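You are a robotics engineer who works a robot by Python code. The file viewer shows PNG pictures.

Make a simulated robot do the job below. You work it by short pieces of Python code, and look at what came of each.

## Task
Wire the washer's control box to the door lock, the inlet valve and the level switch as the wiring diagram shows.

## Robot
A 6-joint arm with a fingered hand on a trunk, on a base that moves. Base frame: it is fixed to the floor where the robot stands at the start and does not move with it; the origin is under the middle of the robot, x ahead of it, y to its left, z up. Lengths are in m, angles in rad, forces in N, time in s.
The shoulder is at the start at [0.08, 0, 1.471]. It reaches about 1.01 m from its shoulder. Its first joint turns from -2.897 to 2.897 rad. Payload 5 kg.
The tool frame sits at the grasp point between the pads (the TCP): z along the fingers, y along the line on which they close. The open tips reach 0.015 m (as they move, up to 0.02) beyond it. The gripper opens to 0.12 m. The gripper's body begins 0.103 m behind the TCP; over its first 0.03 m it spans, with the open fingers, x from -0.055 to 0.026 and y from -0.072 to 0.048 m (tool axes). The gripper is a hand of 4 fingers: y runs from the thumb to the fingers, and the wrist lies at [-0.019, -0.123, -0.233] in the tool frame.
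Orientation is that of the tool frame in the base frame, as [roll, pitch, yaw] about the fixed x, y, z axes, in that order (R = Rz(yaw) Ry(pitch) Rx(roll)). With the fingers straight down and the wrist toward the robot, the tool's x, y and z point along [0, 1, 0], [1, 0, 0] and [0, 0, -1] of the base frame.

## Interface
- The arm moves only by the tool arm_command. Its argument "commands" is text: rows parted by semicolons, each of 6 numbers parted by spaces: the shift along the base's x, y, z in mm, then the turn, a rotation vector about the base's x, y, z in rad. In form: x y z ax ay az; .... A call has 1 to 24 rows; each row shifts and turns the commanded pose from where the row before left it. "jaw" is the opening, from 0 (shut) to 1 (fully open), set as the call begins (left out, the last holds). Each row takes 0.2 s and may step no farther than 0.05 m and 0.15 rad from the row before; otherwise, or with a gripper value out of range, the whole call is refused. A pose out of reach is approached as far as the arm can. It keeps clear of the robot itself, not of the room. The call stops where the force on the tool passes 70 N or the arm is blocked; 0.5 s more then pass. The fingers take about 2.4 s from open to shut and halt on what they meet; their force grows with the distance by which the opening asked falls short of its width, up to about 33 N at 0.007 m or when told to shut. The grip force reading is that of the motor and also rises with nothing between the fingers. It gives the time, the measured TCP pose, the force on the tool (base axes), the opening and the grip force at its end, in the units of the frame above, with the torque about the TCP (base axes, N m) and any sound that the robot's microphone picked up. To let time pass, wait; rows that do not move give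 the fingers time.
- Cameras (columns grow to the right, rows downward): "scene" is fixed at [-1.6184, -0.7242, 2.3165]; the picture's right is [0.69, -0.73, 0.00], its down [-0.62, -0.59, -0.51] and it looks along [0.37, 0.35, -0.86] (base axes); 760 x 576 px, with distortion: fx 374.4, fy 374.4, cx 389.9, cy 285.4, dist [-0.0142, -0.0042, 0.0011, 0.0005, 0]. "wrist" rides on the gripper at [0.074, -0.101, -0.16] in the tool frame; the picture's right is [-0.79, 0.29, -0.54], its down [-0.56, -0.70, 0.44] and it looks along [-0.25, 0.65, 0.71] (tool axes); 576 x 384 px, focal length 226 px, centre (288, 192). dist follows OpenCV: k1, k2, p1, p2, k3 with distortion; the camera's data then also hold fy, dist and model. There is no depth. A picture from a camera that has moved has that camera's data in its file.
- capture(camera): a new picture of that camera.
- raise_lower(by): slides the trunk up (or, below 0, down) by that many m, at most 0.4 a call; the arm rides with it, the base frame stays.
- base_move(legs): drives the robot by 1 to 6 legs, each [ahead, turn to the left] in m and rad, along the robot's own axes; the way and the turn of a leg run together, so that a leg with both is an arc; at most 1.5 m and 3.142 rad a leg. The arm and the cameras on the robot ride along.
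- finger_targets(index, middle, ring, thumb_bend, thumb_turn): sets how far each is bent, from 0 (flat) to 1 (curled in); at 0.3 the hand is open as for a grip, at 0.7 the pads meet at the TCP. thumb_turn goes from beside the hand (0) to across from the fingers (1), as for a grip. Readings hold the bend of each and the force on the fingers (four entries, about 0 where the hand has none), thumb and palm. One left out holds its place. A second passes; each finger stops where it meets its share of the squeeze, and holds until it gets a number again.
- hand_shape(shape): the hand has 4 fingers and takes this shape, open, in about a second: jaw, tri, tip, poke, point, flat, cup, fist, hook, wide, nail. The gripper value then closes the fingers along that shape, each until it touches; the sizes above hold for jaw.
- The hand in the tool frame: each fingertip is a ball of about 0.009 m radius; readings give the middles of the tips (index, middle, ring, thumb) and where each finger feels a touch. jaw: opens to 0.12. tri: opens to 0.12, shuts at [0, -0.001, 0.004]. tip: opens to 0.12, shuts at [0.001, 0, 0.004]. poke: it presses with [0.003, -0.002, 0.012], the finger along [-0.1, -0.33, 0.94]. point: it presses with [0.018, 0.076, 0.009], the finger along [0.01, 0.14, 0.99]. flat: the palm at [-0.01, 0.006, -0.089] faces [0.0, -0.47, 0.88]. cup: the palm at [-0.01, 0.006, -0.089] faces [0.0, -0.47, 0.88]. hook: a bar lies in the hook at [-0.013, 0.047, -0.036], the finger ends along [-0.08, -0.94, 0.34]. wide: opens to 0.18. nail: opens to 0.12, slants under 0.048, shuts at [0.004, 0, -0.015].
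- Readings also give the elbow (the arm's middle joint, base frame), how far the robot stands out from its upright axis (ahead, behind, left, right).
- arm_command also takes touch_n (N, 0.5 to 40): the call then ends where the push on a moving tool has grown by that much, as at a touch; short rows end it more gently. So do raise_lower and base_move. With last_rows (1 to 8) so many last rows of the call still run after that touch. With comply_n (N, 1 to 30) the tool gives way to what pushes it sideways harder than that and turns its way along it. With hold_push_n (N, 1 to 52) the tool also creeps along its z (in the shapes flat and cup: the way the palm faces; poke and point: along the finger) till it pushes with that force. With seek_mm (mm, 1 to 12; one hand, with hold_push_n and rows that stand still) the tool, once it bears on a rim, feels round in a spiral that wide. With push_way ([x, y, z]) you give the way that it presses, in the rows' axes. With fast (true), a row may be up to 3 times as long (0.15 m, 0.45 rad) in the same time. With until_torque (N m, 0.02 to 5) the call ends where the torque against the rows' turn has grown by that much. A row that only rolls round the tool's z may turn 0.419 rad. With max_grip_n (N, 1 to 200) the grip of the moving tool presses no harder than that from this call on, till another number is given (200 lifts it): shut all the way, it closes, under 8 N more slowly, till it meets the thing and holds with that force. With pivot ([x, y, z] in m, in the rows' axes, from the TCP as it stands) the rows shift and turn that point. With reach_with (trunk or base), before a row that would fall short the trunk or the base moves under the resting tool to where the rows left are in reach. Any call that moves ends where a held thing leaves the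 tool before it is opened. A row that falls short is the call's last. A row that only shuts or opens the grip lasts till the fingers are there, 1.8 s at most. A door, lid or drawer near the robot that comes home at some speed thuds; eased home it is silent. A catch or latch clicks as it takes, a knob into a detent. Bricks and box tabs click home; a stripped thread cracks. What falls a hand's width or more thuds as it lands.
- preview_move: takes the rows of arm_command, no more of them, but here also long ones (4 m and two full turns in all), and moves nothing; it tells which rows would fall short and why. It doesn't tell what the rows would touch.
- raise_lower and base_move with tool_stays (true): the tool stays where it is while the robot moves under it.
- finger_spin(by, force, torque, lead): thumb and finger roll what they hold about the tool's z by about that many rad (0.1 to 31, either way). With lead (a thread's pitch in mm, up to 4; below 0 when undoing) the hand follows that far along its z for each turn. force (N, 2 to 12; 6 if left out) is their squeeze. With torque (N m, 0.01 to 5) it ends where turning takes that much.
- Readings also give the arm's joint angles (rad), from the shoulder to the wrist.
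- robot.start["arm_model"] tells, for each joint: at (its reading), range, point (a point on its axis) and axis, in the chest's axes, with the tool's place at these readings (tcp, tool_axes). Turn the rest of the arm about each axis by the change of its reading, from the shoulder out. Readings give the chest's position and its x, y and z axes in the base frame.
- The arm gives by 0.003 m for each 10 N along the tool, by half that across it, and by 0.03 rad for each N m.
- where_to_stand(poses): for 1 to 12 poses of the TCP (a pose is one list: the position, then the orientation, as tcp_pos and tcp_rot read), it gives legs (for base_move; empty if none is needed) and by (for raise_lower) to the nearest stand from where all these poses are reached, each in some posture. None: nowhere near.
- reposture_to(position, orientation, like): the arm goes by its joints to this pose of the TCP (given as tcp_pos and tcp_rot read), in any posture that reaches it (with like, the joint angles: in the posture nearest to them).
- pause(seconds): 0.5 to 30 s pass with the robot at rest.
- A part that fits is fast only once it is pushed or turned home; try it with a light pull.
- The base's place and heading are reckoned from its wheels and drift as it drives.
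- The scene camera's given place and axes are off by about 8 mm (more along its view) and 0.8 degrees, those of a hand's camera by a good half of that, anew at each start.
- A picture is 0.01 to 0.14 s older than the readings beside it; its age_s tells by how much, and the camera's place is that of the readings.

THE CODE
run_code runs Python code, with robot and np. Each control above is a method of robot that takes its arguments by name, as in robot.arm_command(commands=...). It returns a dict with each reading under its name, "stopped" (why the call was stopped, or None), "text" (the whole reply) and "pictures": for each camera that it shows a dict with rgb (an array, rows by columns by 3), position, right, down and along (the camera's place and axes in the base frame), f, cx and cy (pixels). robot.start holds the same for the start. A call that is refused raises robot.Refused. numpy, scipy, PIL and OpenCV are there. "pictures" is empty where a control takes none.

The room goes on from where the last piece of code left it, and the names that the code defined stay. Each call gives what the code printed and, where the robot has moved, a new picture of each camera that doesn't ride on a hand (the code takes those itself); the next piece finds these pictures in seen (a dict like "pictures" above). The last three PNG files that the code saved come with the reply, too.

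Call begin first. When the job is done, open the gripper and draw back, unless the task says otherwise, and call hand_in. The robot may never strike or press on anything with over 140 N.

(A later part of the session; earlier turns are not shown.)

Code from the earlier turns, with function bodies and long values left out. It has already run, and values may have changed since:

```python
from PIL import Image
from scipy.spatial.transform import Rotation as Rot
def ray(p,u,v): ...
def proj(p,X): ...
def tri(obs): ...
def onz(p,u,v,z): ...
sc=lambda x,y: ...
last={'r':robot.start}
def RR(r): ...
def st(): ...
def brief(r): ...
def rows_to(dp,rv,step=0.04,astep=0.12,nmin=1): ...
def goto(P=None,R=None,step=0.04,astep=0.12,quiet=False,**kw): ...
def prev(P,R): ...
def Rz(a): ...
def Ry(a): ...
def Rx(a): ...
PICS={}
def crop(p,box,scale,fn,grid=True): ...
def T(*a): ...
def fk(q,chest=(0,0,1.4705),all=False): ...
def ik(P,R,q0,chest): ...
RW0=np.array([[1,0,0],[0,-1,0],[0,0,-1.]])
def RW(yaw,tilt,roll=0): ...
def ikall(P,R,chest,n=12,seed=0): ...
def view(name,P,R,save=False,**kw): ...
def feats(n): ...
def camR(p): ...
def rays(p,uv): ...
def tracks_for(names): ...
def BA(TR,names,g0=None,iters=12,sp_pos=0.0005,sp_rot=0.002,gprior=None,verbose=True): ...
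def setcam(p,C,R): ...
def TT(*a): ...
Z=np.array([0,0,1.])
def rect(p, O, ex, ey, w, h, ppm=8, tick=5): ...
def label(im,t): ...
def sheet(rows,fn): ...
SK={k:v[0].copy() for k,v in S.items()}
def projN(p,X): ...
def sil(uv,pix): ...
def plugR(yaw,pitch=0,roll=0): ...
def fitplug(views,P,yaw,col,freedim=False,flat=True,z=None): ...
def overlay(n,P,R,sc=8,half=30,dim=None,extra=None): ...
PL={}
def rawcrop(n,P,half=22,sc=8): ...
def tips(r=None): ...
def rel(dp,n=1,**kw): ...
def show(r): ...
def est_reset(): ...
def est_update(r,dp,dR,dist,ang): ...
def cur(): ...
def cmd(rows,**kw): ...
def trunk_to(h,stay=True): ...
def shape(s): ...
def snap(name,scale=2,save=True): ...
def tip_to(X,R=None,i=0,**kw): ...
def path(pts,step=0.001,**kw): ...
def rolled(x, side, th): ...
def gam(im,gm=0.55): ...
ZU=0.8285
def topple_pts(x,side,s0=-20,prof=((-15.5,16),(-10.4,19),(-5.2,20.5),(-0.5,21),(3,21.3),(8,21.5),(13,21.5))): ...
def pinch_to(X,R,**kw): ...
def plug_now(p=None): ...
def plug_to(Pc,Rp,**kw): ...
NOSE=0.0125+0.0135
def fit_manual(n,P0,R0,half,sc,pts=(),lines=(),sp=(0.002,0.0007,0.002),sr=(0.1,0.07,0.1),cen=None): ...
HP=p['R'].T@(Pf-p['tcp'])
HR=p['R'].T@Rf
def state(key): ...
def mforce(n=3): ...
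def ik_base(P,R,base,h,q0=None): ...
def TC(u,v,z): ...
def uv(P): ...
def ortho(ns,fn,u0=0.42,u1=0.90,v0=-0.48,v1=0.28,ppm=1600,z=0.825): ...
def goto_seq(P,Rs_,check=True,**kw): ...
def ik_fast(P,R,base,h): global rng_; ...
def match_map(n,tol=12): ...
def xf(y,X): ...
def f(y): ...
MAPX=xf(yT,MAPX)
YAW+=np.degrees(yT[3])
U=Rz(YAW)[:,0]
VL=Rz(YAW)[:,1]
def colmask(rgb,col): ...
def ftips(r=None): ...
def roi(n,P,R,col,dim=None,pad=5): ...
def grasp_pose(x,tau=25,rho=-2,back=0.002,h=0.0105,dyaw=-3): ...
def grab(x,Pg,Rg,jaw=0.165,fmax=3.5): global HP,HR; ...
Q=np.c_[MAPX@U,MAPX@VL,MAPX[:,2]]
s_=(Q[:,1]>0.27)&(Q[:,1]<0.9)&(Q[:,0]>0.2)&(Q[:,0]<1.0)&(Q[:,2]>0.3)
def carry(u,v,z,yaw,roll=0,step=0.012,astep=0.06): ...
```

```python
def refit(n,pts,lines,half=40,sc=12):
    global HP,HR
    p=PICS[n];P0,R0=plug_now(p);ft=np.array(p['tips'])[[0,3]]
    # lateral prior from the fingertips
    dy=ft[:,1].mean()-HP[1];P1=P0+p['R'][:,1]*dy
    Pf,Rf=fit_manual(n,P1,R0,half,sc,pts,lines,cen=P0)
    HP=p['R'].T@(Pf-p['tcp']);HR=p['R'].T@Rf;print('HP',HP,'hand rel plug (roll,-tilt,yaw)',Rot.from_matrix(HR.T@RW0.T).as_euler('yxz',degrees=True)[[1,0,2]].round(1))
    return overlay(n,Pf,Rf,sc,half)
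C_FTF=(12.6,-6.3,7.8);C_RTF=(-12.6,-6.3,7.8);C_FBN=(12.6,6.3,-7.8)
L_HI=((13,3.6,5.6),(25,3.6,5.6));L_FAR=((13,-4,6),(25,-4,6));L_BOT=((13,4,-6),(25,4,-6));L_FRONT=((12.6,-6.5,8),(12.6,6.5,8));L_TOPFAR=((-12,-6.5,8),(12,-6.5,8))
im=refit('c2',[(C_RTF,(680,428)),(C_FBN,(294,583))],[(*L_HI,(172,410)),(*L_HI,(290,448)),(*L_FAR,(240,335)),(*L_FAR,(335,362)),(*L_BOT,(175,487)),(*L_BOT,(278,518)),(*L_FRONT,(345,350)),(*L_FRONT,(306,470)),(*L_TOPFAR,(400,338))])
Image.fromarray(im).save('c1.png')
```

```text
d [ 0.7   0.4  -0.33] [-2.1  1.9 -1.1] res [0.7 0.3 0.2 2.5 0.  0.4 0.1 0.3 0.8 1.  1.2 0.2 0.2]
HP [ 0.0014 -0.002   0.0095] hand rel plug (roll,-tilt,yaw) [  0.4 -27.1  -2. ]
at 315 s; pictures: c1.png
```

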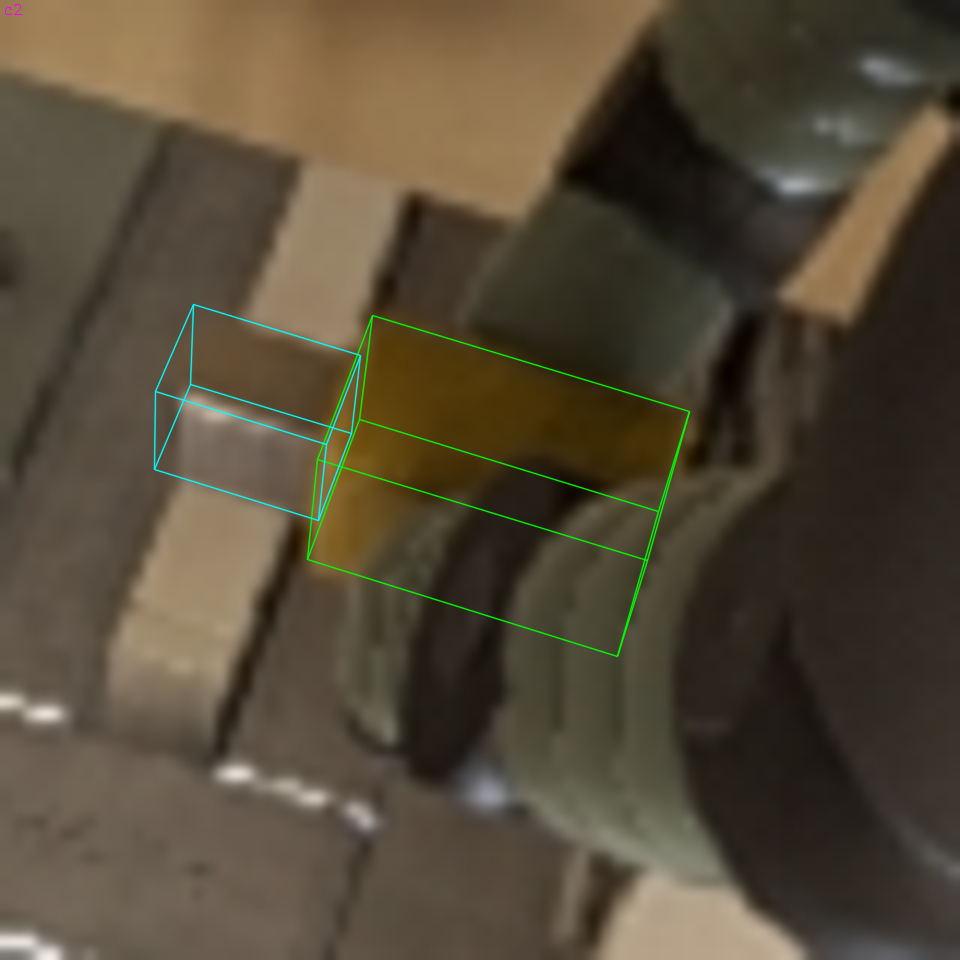

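```python
def ins_R(handroll=87):
    e=Rot.from_matrix(HR.T@RW0.T).as_euler('yxz',degrees=True)
    return plugR(YAW,0,handroll-e[1])
def approach(key,d=0.005,dz=0.0,dv=0,handroll=87,step=0.01):
    Rp=ins_R(handroll);R=Rp@HR.T
    return goto_seq(SK[key]-U*(NOSE+d)+Z*dz+VL*dv-R@HP,[R],step=step,astep=0.06)
approach('lock',0.03,0.012);approach('lock',0.006,0.008,step=0.006)
for i in range(4):
    rel([0,0,-0.002]);F=mforce(2);print(state('lock').round(1),F.round(1),last['r']['finger forces'])
snap('h0')
Image.fromarray(overlay('h0',*plug_now(),12,40,extra=[SK['lock']+VL*a*0.0064+Z*b*0.0042 for a in(-1,1) for b in (-1,1)])).save('c1.png')
```

```text
t 316.3 pos [ 0.7871 -0.0036  0.8802] rot [-1.636  0.005 -0.707] F [-0.1, 0.1, -0.5] gap 0.0071 g 14.6 stop None
   q [-0.48  0.47  0.    1.22  0.55 -1.01  2.39] elbow [0.2912, -0.2453, 1.0174]
t 317.5 pos [ 0.8085 -0.0085  0.8774] rot [-1.636  0.005 -0.707] F [-0.3, -0.9, -1.3] gap 0.0071 g 14.6 stop None
   q [-0.47  0.54  0.    1.1   0.58 -0.98  2.34] elbow [0.3156, -0.2395, 1.029]
[-6.  -0.5  5.7] [ 0.3 -0.3  0.3] [15.5, 0.0, 0.1, 0.1, 15.3, 0.1]
[-5.4 -0.7  4.6] [-0.3 -0.  -0.1] [15.5, 0.1, 0.0, 0.0, 15.3, 0.0]
[-5.7 -0.1  2.5] [-0.2  0.1 -0.3] [15.5, 0.0, 0.0, 0.1, 15.3, 0.0]
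[-6.2  0.2  0.3] [ 0.1  0.  -0.5] [15.5, 0.0, 0.1, 0.0, 15.4, 0.0]
at 322 s; pictures: scene, h0.png, c1.png
```

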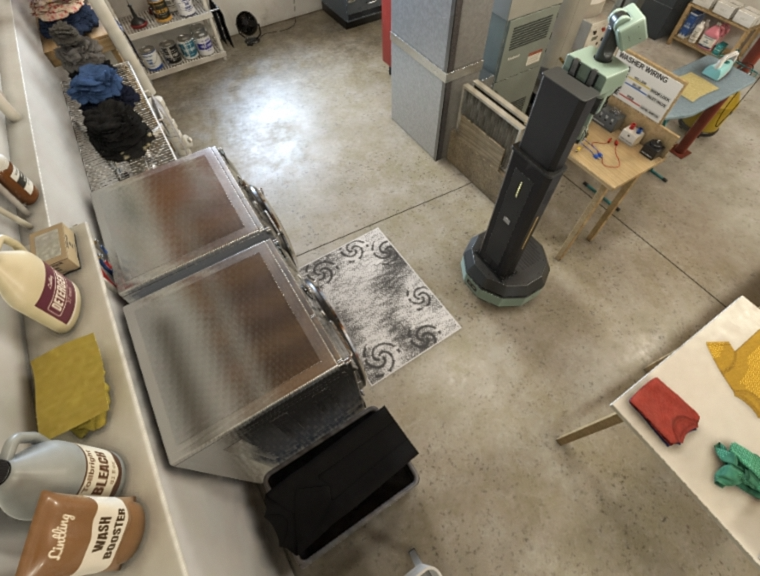

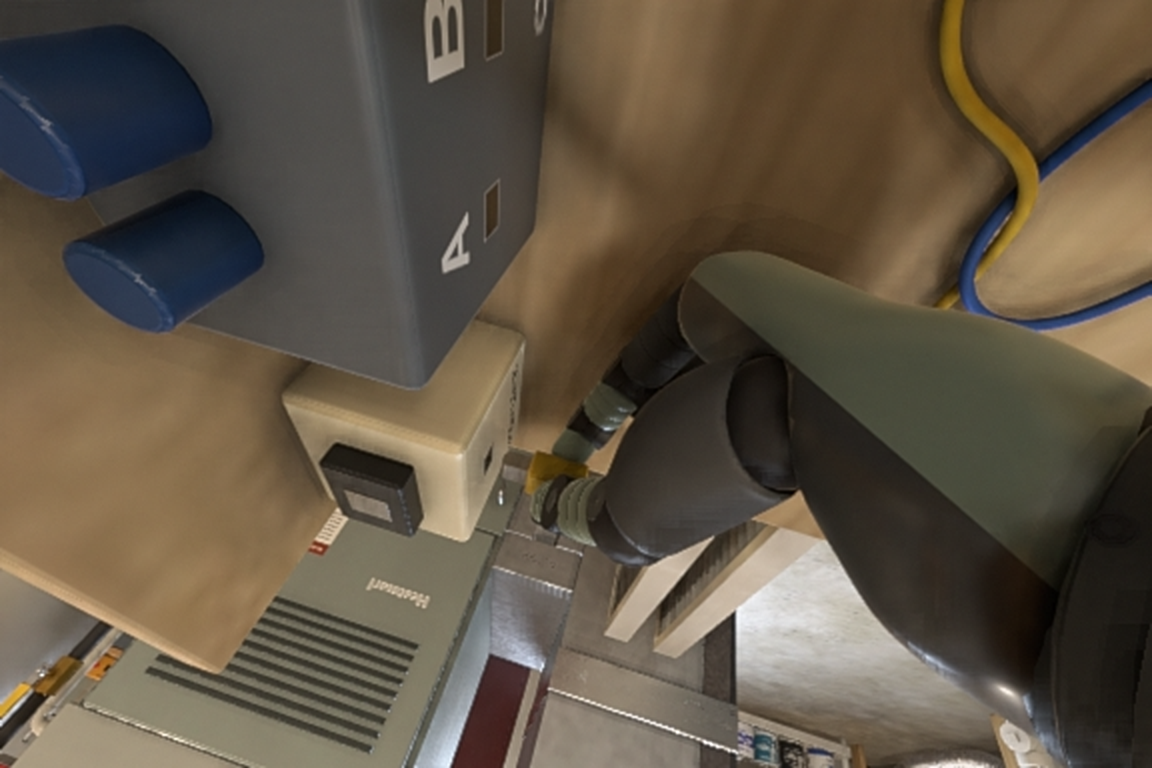

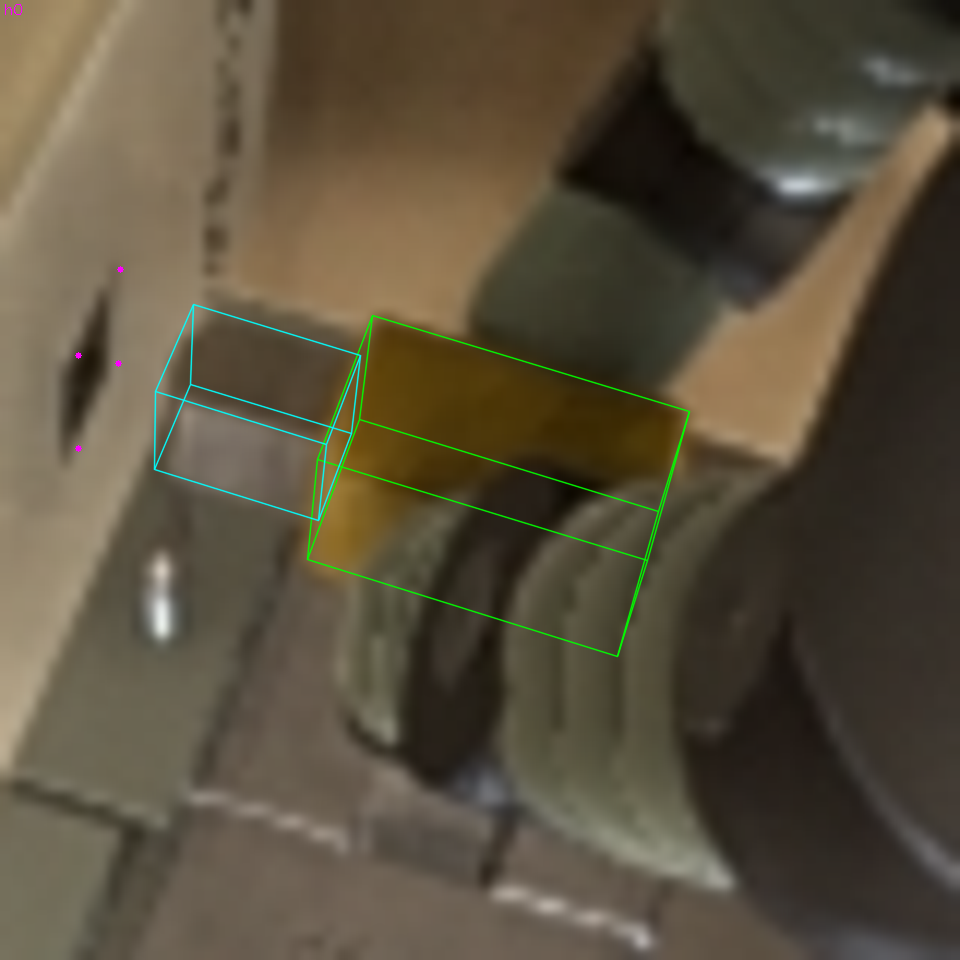

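```python
def advance(key,n,step=0.001,fmax=6):
    for i in range(n):
        rel(U*step);F=mforce(3);r=last['r'];print(state(key).round(1),F.round(1),r['grasp_force'],r['finger forces'][1:3],(ftips()*1000).round(1).tolist())
        if F[0]<-fmax: break
    return F
rel(Z*0.0005+U*0.004,3)
advance('lock',12)
snap('h1',save=False)
Image.fromarray(overlay('h1',*plug_now(),12,40,extra=[SK['lock']+VL*a*0.0064+Z*b*0.0042 for a in(-1,1) for b in (-1,1)])).save('c1.png')
```

```text
[-0.4 -0.2  1.1] [ 0.2 -0.3 -0.1] 14.9 [0.0, 0.0] [[1.7, 11.7, 5.5], [0.6, -14.8, 3.7]]
[ 0.4 -0.4  1.2] [ 0.2 -0.1  0.1] 14.3 [0.1, 0.0] [[1.7, 11.7, 5.5], [0.6, -14.8, 3.7]]
[0.9 0.2 0.8] [-0.   0.2 -0.3] 14.6 [0.0, 0.0] [[1.7, 11.7, 5.5], [0.6, -14.8, 3.7]]
[2.1 0.7 0.2] [-0.2  0.1  0.1] 14.9 [0.0, 0.0] [[1.7, 11.7, 5.5], [0.6, -14.8, 3.7]]
[2.9 0.3 0.3] [-0.2  0.3 -0.3] 14.5 [0.0, 0.0] [[1.7, 11.7, 5.5], [0.6, -14.8, 3.7]]
[3.6 0.8 1. ] [-1.   0.5 -0.7] 15.0 [0.0, 0.0] [[2.1, 12.6, 5.8], [2.1, -15.4, 3.4]]
[4.5 0.2 1.2] [-1.9  0.4 -0.5] 14.9 [0.0, 0.1] [[2.1, 12.6, 5.8], [1.0, -15.2, 4.4]]
[4.9 0.1 0.7] [-2.2 -0.4 -0.1] 33.0 [0.0, 0.1] [[1.5, 12.6, 5.6], [1.4, -15.0, 3.4]]
[ 6.3 -0.1  0.7] [-4.  -0.3  0.1] 33.1 [0.0, 0.0] [[1.5, 12.6, 5.6], [1.4, -15.0, 3.4]]
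[ 7.  -0.2  0.7] [-4.4 -0.3  0.2] 32.9 [0.0, 0.0] [[1.5, 12.6, 5.6], [1.4, -15.0, 3.4]]
[ 7.1 -0.1  0.7] [-5.6 -0.8  0.5] 33.1 [0.1, 0.0] [[1.5, 12.6, 5.6], [1.4, -15.0, 3.4]]
[ 8.4 -0.1  0.7] [-4.6 -0.7 -0.7] 33.6 [0.1, 0.0] [[1.5, 12.6, 5.6], [1.4, -15.0, 3.4]]
at 337 s; pictures: scene, c1.png
```

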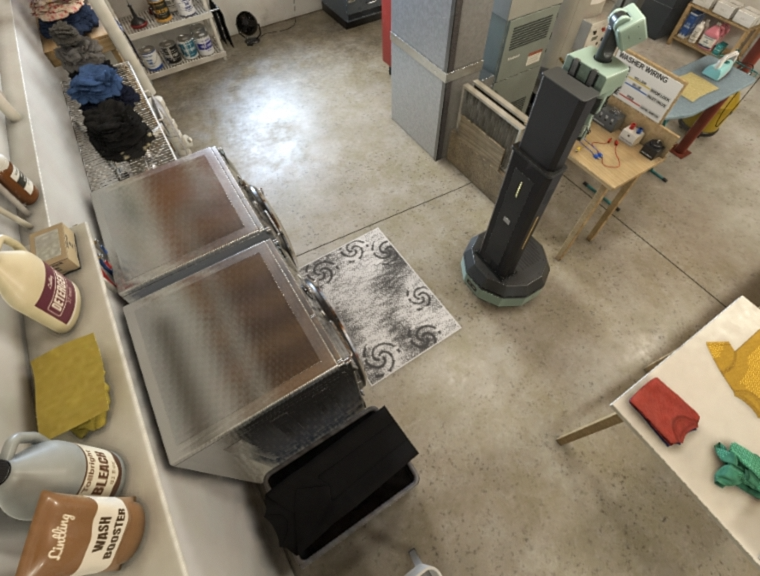

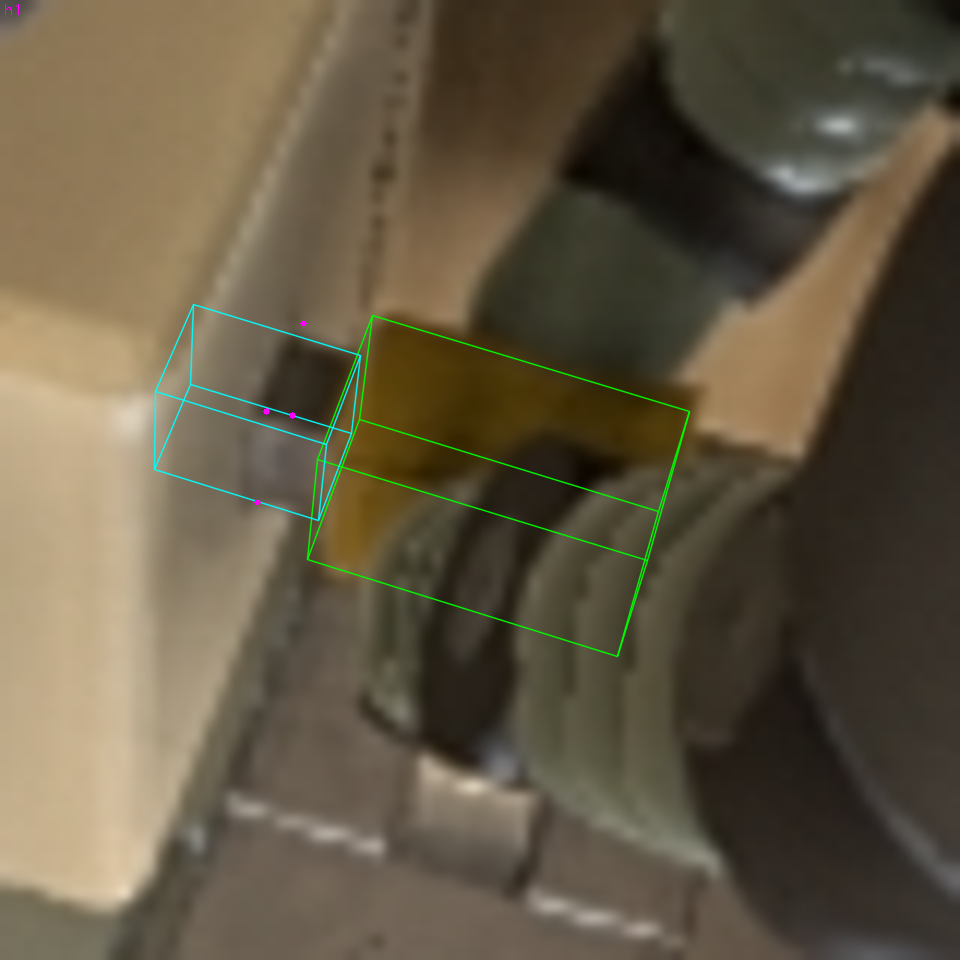

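```python
advance('lock',11,fmax=14)
snap('h1',save=False)
def sockpts(k): return [SK[k]+VL*a*0.0064+Z*b*0.0042 for a in(-1,1) for b in (-1,1)]
sheet([[overlay('h1',*plug_now(),8,40,extra=sockpts('lock')),gam(rawcrop('h1',plug_now()[0],40,8),0.7)]],'c1.png')
```

```text
[ 9.1 -0.2  0.6] [-5.4 -0.8 -0.6] 32.6 [0.1, 0.0] [[1.5, 12.6, 5.6], [1.4, -15.0, 3.4]]
[ 9.8 -0.2  0.6] [-7.6 -1.1  0.6] 33.2 [0.1, 0.0] [[1.5, 12.6, 5.6], [1.4, -15.0, 3.4]]
[10.5 -0.1  0.9] [-8.4 -1.3  0.6] 33.0 [0.0, 0.0] [[1.5, 12.6, 5.6], [1.4, -15.0, 3.4]]
[11.3  0.1  0.5] [-9.2 -1.2  0.3] 32.6 [0.0, 0.0] [[1.5, 12.6, 5.6], [1.4, -15.0, 3.4]]
[11.9  0.1  0.3] [-11.6  -1.6   1.1] 32.9 [0.1, 0.0] [[1.5, 12.6, 5.6], [0.6, -14.0, 3.0]]
[12.4  0.2  0.1] [-11.6  -1.8   0.1] 32.8 [0.1, 0.1] [[1.5, 12.6, 5.6], [0.6, -14.0, 3.0]]
[12.5 -0.2  0.5] [-13.7  -2.3  -0.1] 33.0 [0.0, 0.0] [[1.5, 12.6, 5.6], [0.6, -14.0, 3.0]]
[12.7 -0.5  0.7] [-14.7  -2.3   1.6] 32.5 [0.0, 0.1] [[1.5, 12.6, 5.6], [0.6, -14.0, 3.0]]
at 346 s; pictures: scene, c1.png
```

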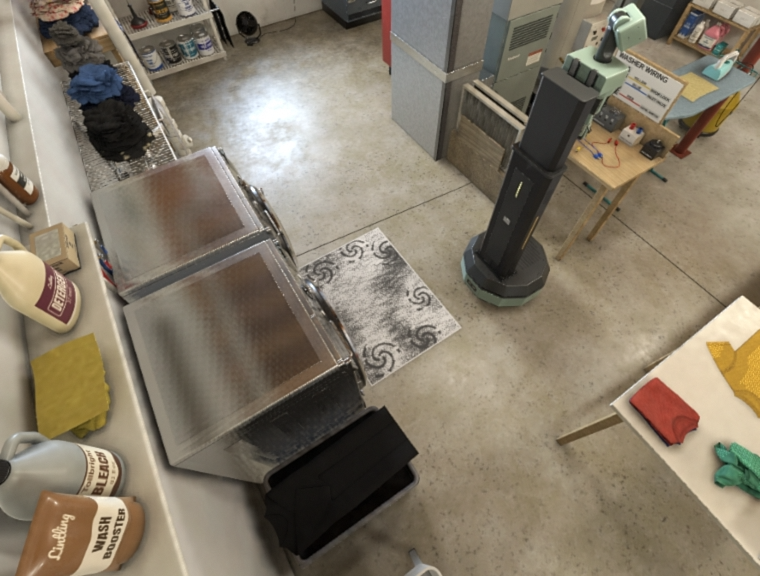

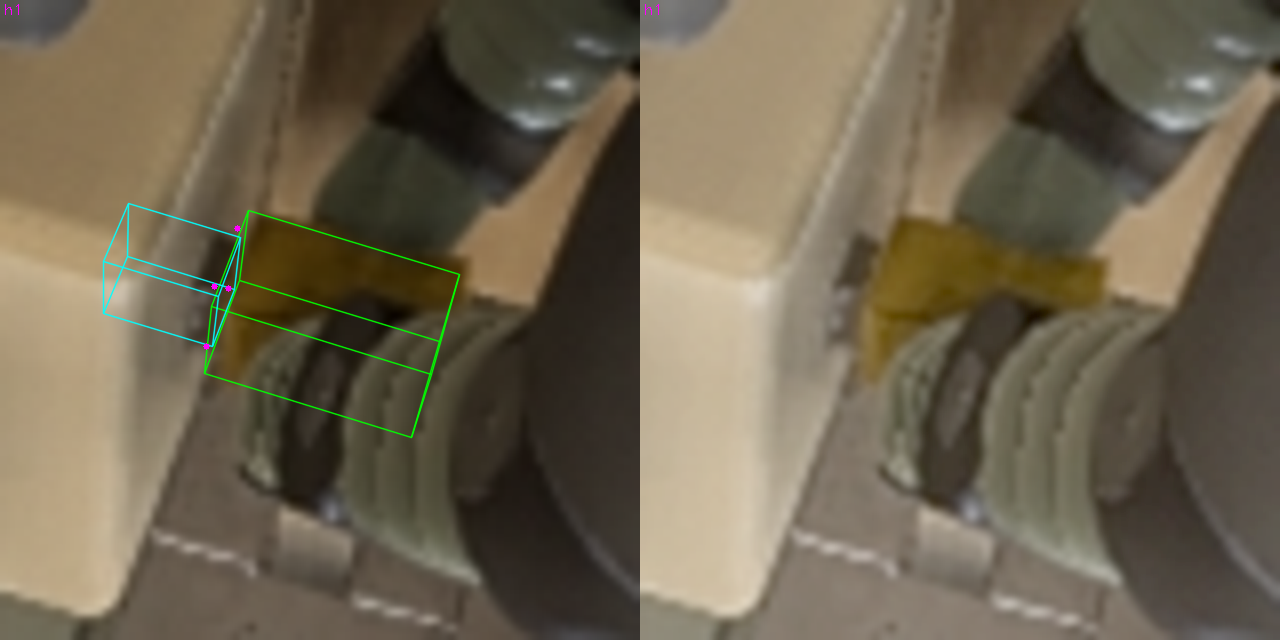

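```python
def wig(key,d,n=4):
    rel(U*d[0]/1000+VL*d[1]/1000+Z*d[2]/1000);F=mforce(n);print(d,state(key).round(1),F.round(1),last['r']['finger forces']);return F
ims=[]
for d in ((0,1,0),(0,1,0),(0,0,1),(0,0,1)):
    wig('lock',d);snap('h1',save=False);ims.append(gam(rawcrop('h1',plug_now()[0],26,7),0.7))
sheet([ims],'c1.png')
```

```text
(0, 1, 0) [12.3  0.2  0.9] [-15.3  -3.5   0.7] [32.6, 0.0, 0.0, 0.0, 33.5, 0.1]
(0, 1, 0) [12.4  1.3  0.8] [-14.6  -4.5   1.6] [32.1, 0.0, 0.0, 0.0, 33.9, 0.0]
(0, 0, 1) [12.8  1.7  1.5] [-10.7  -4.5  -0.1] [33.0, 0.1, 0.0, 0.1, 33.0, 0.0]
  >> heard: snap
(0, 0, 1) [14.7 -0.   0.8] [-7.9 -3.2 -2.2] [33.7, 0.1, 0.0, 0.0, 31.6, 0.0]
at 351 s; pictures: scene, c1.png
```

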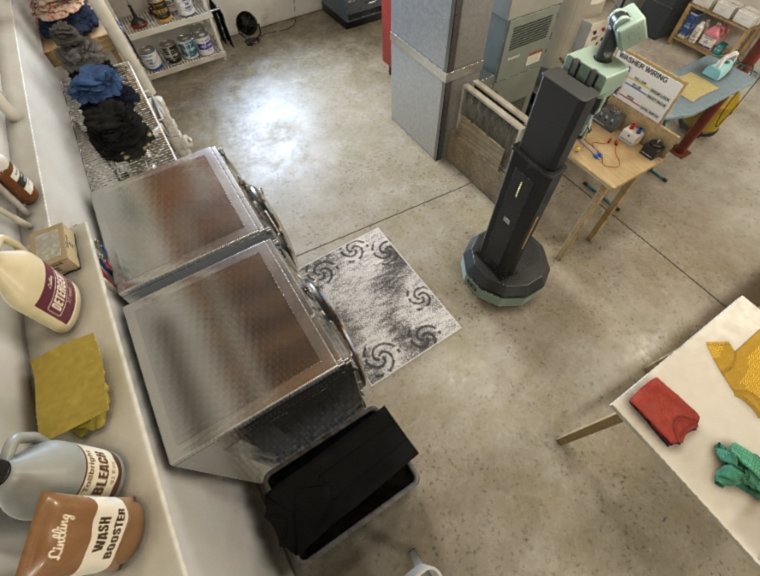

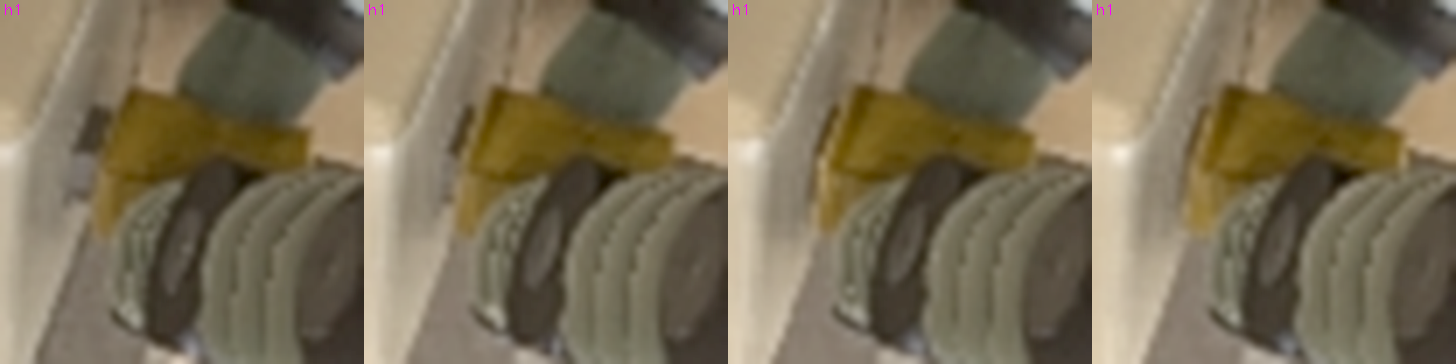

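```python
for d in ((1,0,-0.7),(1,0,0),(1,0,0)): F=wig('lock',d)
snap('h1',save=False);ims=[gam(rawcrop('h1',plug_now()[0],26,7),0.7)]
def unload(key,target=0,n=14):
    for i in range(n):
        F=mforce(3)
        d=np.array([np.clip((F[0]-target)/2.2,-1.5,1.5),np.clip(F[1]/3,-.7,.7),np.clip(F[2]/3,-.7,.7)])
        print(state(key).round(1),F.round(1),last['r']['grasp_force'])
        if abs(F[0]-target)<0.7 and abs(F[1])<1 and abs(F[2])<1: break
        rel(U*d[0]/1000+VL*d[1]/1000+Z*d[2]/1000)
unload('lock',3.0)
snap('h1',save=False);ims.append(gam(rawcrop('h1',plug_now()[0],26,7),0.7))
sheet([ims],'c1.png')
```

```text
(1, 0, -0.7) [15.3  0.5  0.5] [-9.7 -3.7 -0.4] [32.9, 0.0, 0.0, 0.0, 33.0, 0.0]
(1, 0, 0) [15.8  1.   0.7] [-10.1  -3.9  -1. ] [33.0, 0.1, 0.0, 0.0, 32.7, 0.0]
(1, 0, 0) [16.3  0.4  0.4] [-11.1  -3.5  -0.9] [32.6, 0.2, 0.1, 0.0, 32.7, 0.1]
[16.2  0.3  0.3] [-11.1  -3.4  -0.8] 32.9
[15.1 -0.4 -0. ] [-8.9 -3.   0.2] 33.2
[14.3 -0.7  0.1] [-5.5 -2.6 -0.8] 33.2
[13.9 -1.   0. ] [-3.9 -1.3 -1.3] 33.5
[13.5 -1.  -0. ] [-1.8 -0.5 -2.2] 33.2
[12.8 -0.8  0. ] [ 2.1  0.4 -0.8] 32.7
[13.  -0.6  0.3] [ 3.  -0.2 -0.5] 33.1
at 362 s; pictures: scene, c1.png
```

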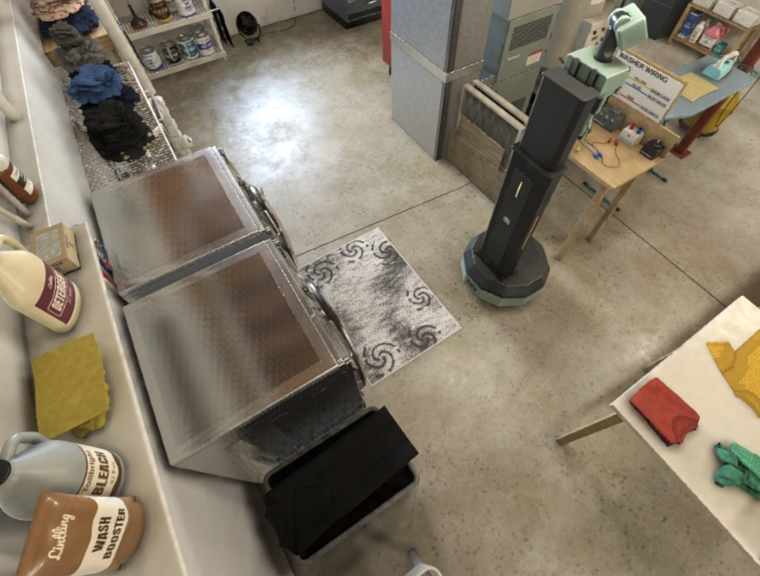

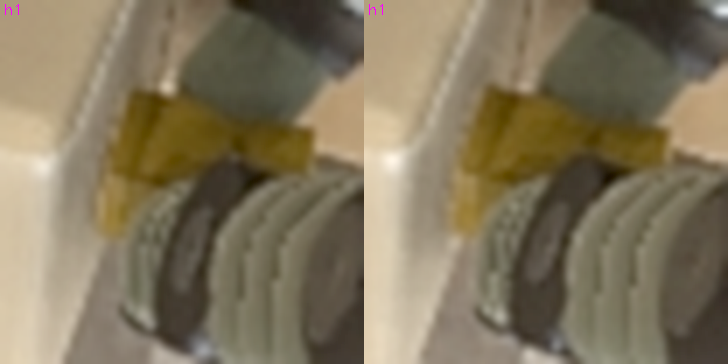

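```python
def release(key,jaw=0.18):
    unload(key,-0.5,6)
    r=cmd(['0 0 0 0 0 0']*4,jaw=jaw);print('open',mforce().round(1),last['r']['finger forces'],last['r']['finger_gap'])
    r=rel(-VL*0.014-U*0.004+Z*0.001,5);print(mforce(2).round(1),r['finger forces'])
    r=rel(-VL*0.016-U*0.004+Z*0.002,5);print(mforce(2).round(1),r['finger forces'])
    snap('rel',save=False)
    r=rel(Z*0.03,6);print(mforce(2).round(1),r['finger forces'])
    r=rel(Z*0.05-U*0.03,6);print(mforce(2).round(1),r['finger forces'])
release('lock')
snap('c2')
goto_seq(TC(0.68,0.05,0.98),[RW(15,20,45),RW(60,5,0)]);st();snap('o3')
view('o4',TC(0.56,-0.02,0.98),RW(70,10))
view('o2',TC(0.58,-0.2,0.98),RW(55,8))
view('o1',TC(0.64,-0.36,0.98),RW(35,5))
ortho(['o1','o2','o3','o4'],'c1.png')
```

```text
[13.2 -0.6  0.4] [ 3.2 -0.2 -0.4] 33.3
[14.4 -0.7  0.6] [ 0.5 -0.6  0.2] 33.1
[14.6 -0.8  0.7] [-1.3  0.6  0.3] 33.3
[14.2 -0.7  0.7] [-0.4  0.2  0.2] 32.8
open [-0.   0.1  0.1] [0.0, 0.0, 0.0, 0.0, 0.0, 0.1] 0.021
[-0.1 -0.   0. ] [0.1, 0.0, 0.1, 0.0, 0.1, 0.1]
[-0.3 -0.1 -0. ] [0.0, 0.0, 0.1, 0.1, 0.0, 0.1]
[-0.2 -0.2 -0.2] [0.1, 0.1, 0.0, 0.0, 0.0, 0.0]
[-0.   0.2 -0.3] [0.0, 0.0, 0.0, 0.1, 0.0, 0.0]
t 382.8 pos [ 0.6719 -0.1066  0.9804] rot [ 3.135 -0.084  1.045] F [-0.6, 0.6, 0.2] gap 0.0209 g 0.1 stop None
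   q [-0.68  0.5   0.    1.77 -0.49 -1.78  0.77] elbow [0.2875, -0.1987, 1.02]
o4 [ 0.542  -0.1482  0.9796] [-0.63  0.18  0.    2.29 -0.32 -1.86  0.61] 1.36
o2 [ 0.5199 -0.3272  0.9802] [-0.23  0.09  0.    2.41 -0.26 -1.88  0.48] 1.36
o1 [ 0.5409 -0.4974  0.9804] [ 0.09  0.23  0.    2.22 -0.32 -1.85  0.48] 1.36
at 390 s; pictures: scene, c2.png, o3.png, c1.png
```

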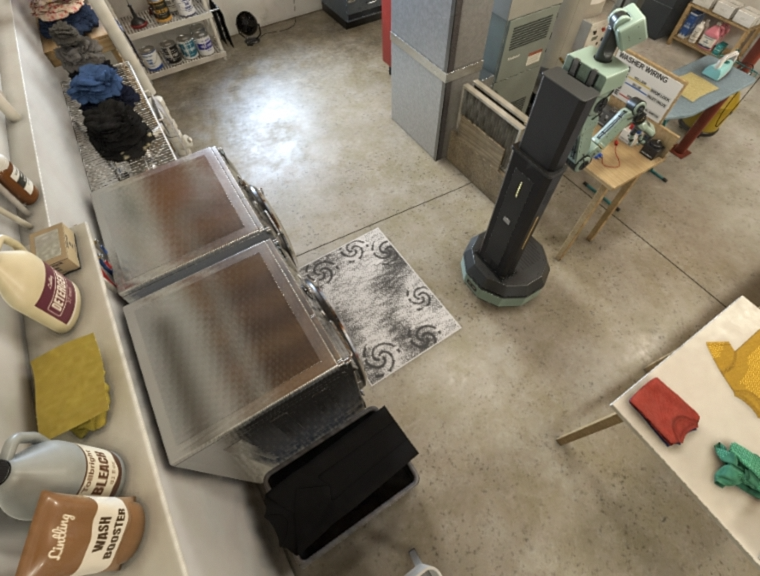

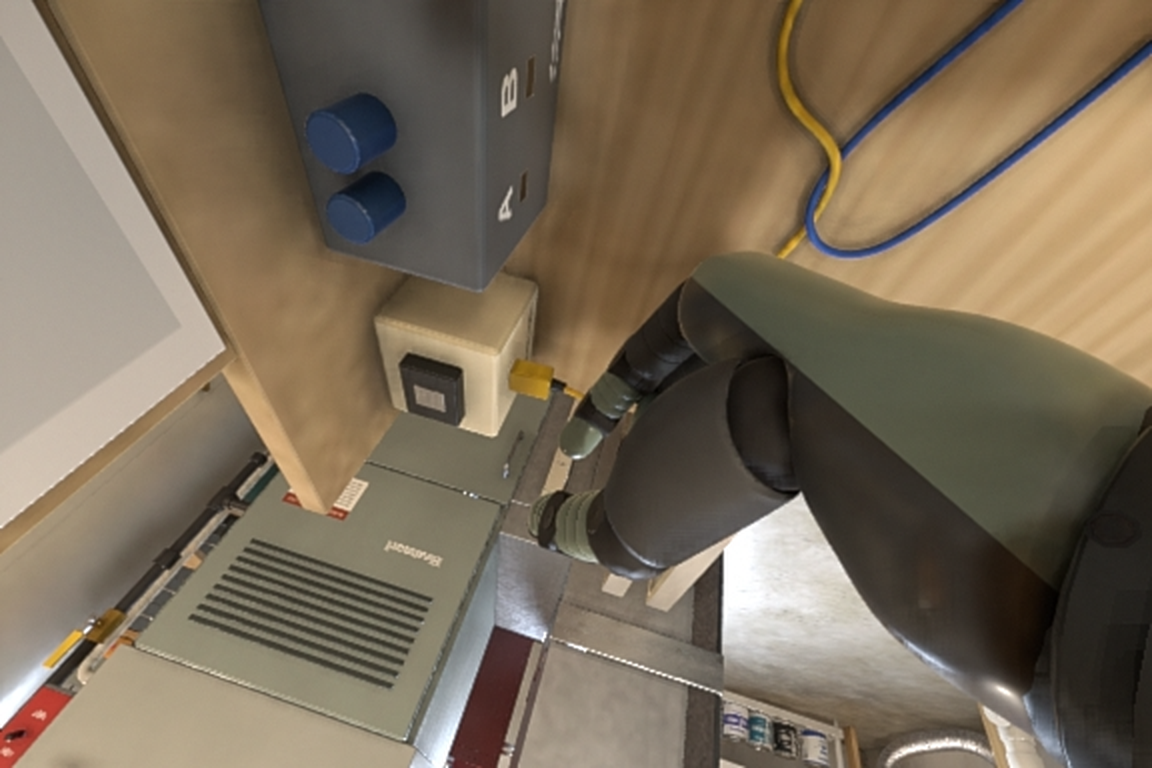

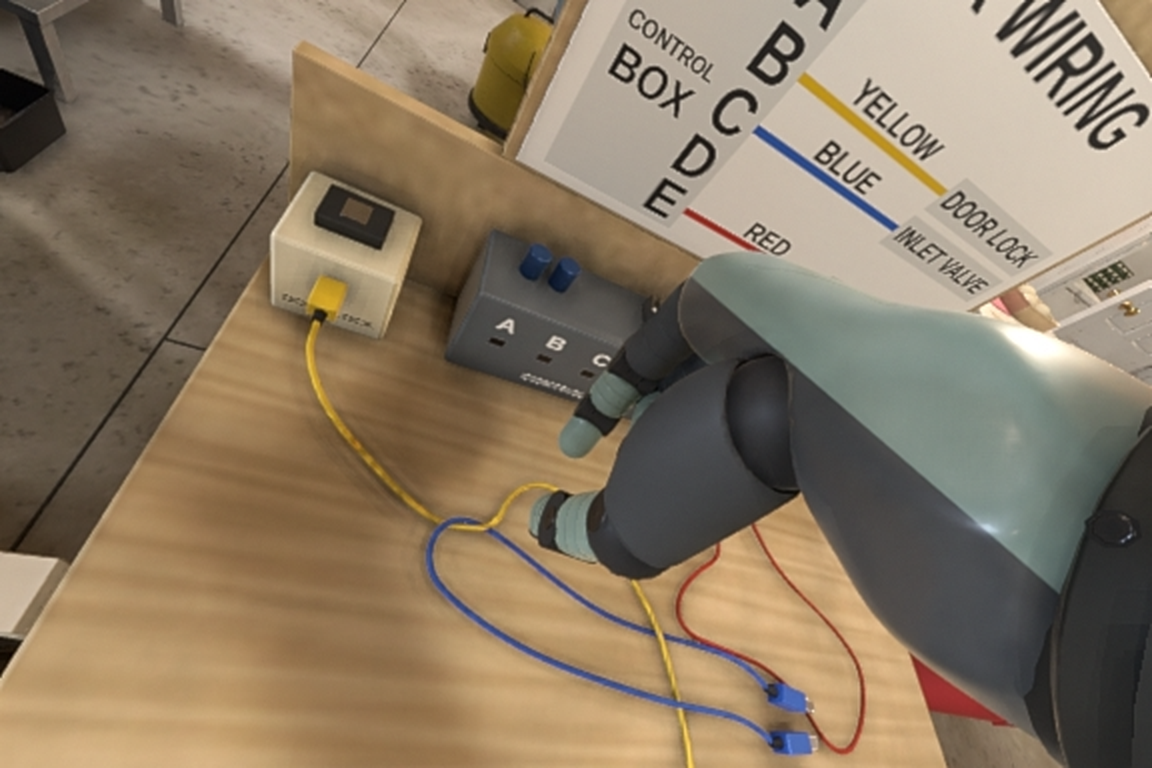

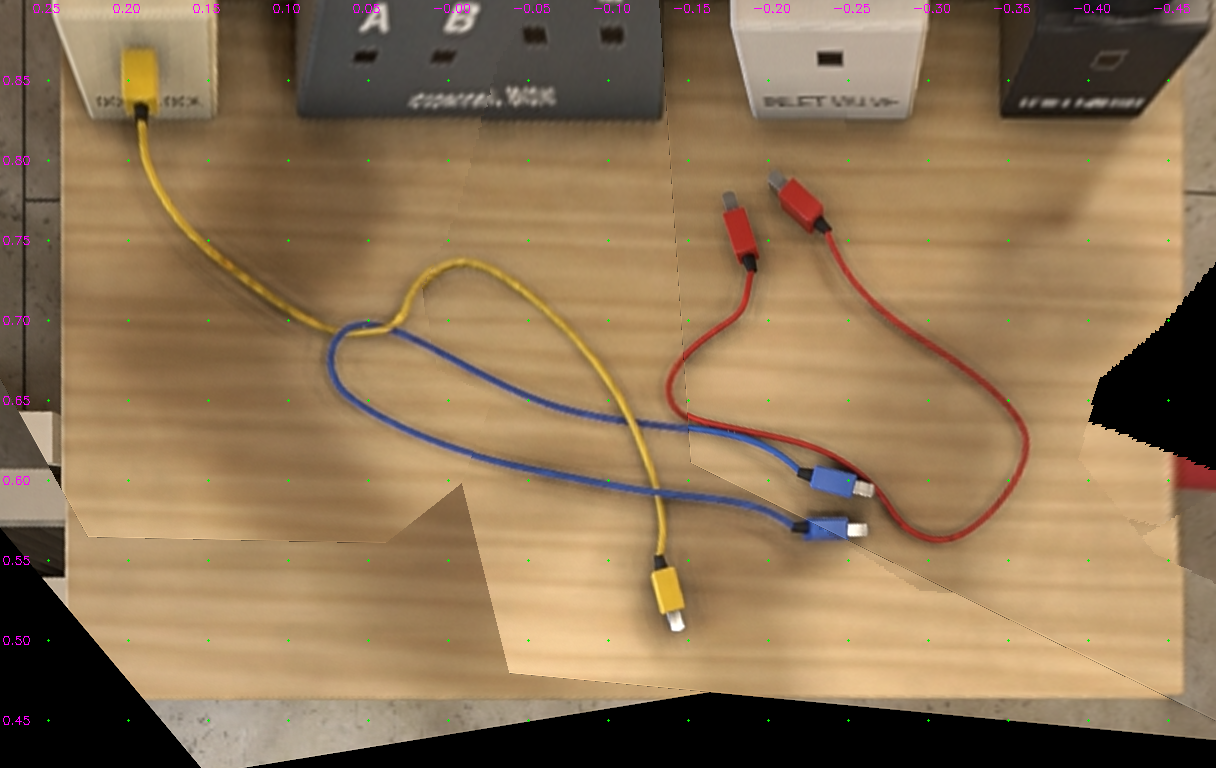

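```python
goto_seq(TC(0.58,-0.2,0.95),[RW(80,10)])
trunk_to(1.44)
view('d9',TC(0.56,-0.13,0.90),RW(130,15))
trunk_to(1.505)
x,c=fitplug(['d9'],PL['y2'][:3]/1000,184,'yellow',z=ZU);print(x,c)
Pg,Rg=grasp_pose(x);print(prev(Pg,Rg))
goto_seq(Pg+[0,0,0.011],[RW(160,20,0),Rg]) if False else None
goto_seq(Pg+[0,0,0.03],[RW(160,20,0),Rg]);goto(Pg+[0,0,0.012],Rg,step=0.008);st();snap('g0',save=False)
x,c=fitplug(['g0'],x[:3]/1000,x[3],'yellow',z=ZU);print(x,c);PL['y2']=x
sheet([[overlay(n,x[:3]/1000,plugR(x[3]),8,34) for n in ('d9','g0')]],'c1.png')
```

```text
t 392.3 pos [ 0.5182 -0.3266  0.9493] rot [ 3.136 -0.176  1.399] F [-0.4, 0.9, 0.1] gap 0.0212 g 0.1 stop None
   q [-0.03  0.04  0.    2.35  0.17 -1.74  0.1 ] elbow [0.1339, -0.3062, 0.9557]
chest [0.0029, -0.2765, 1.4374] None
d9 [ 0.5182 -0.2546  0.9003] [ 0.    0.09  0.    1.85  0.66 -1.67 -0.7 ] 1.4373
chest [0.0039, -0.275, 1.5043] None
[ 486.921  -255.3379  828.5     183.303     0.        0.       25.2      13.       16.    ] 5.8543872509494985
every row is in reach
fingertips at the last pose, as now bent (base frame): [[0.487, -0.235, 0.831], [0.524, -0.26, 0.88], [0.547, -0.263, 0.879], [0.488, -0.275, 0.83]]
t 400.6 pos [ 0.4907 -0.2546  0.8659] rot [ 3.107 -0.438 -3.117] F [0.3, -0.1, 0.0] gap 0.0212 g 0.2 stop None
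   q [-0.08  0.43  0.    1.    0.63 -1.92 -1.53] elbow [0.2813, -0.3274, 1.1498]
t 401.7 pos [ 0.4915 -0.2543  0.8451] rot [ 3.107 -0.437 -3.128] F [-0.5, -1.0, -0.5] gap 0.0212 g 0.0 stop None
[ 486.4546 -255.9398  828.5     180.4762    0.        0.       25.2      13.       16.    ] 14.550215823658377
at 402 s; pictures: scene, c1.png
```

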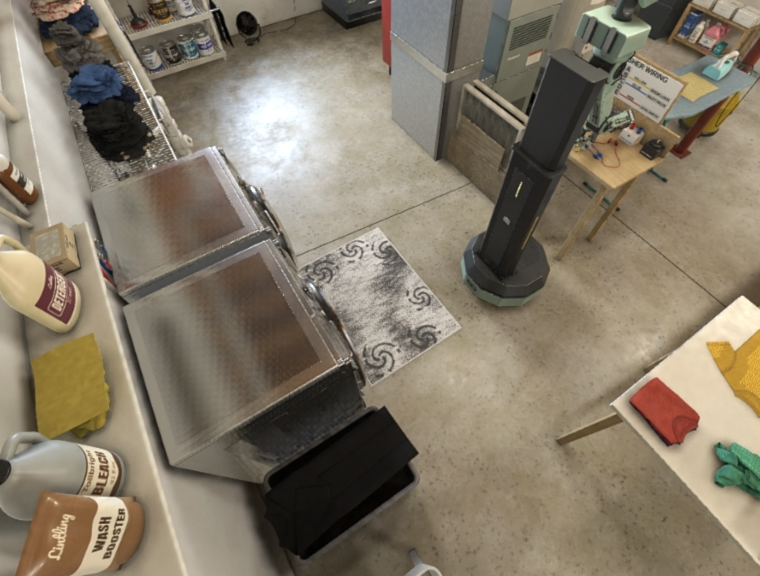

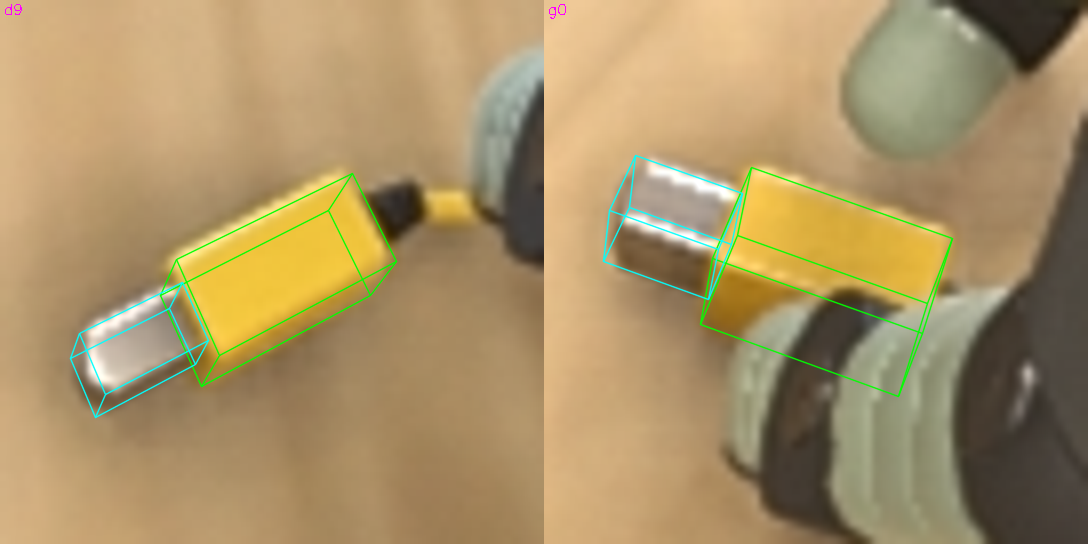

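```python
x[3]=182.5;x[:2]=[486.6,-255.7]
Pg,Rg=grasp_pose(x)
grab(x,Pg,Rg,jaw=None,fmax=4)
Image.fromarray(overlay('g3',*plug_now(PICS['g3']),12,40)).save('c2.png')
```

```text
[0.0147 0.0131] [-0.4 -0.1  1.2] [0.0, 0.0, 0.0, 0.0, 1.1, 0.0]
[0.0136 0.012 ] [ 0.4 -0.2  2.4] [0.0, 0.0, 0.0, 0.0, 2.5, 0.0]
[0.013  0.0128] [ 0.1 -0.   5. ] [0.0, 0.0, 0.0, 0.0, 4.8, 0.1]
t 410.0 pos [ 0.492  -0.2546  0.8357] rot [ 3.103 -0.43  -3.131] F [-0.6, 0.3, 1.9] gap 0.0066 g 32.9 stop None
   ff [32.8, 0.0, 0.0, 0.0, 35.0, 0.0] tips [[0.4877, -0.2437, 0.8331], [0.4896, -0.2699, 0.8333]] {'mean force': [-0.65, -1.04, 1.77], 'touch': [[0.0019, 0.0059, 0.0042], None, None, [0.0007, -0.0089, 0.0035]]}
[[0.0027, 0.0108, 0.0045], [0.0013, -0.0154, 0.0026]]
t 412.1 pos [ 0.4923 -0.2538  0.8465] rot [ 3.1   -0.431 -3.132] F [0.8, -0.5, -0.9] gap 0.008 g 14.6 stop None
   ff [15.1, 0.1, 0.0, 0.0, 15.0, 0.0] tips [[0.4881, -0.2429, 0.844], [0.4903, -0.27, 0.8447]] {'mean force': [0.13, 0.02, 0.36], 'touch': [[0.0021, 0.0053, 0.005], None, None, [0.0005, -0.0091, 0.0037]]}
[[0.0027, 0.0108, 0.0045], [0.0012, -0.0163, 0.0019]]
HP [ 0.002  -0.0014  0.0088]
at 412 s; pictures: scene, c1.png, c2.png
```

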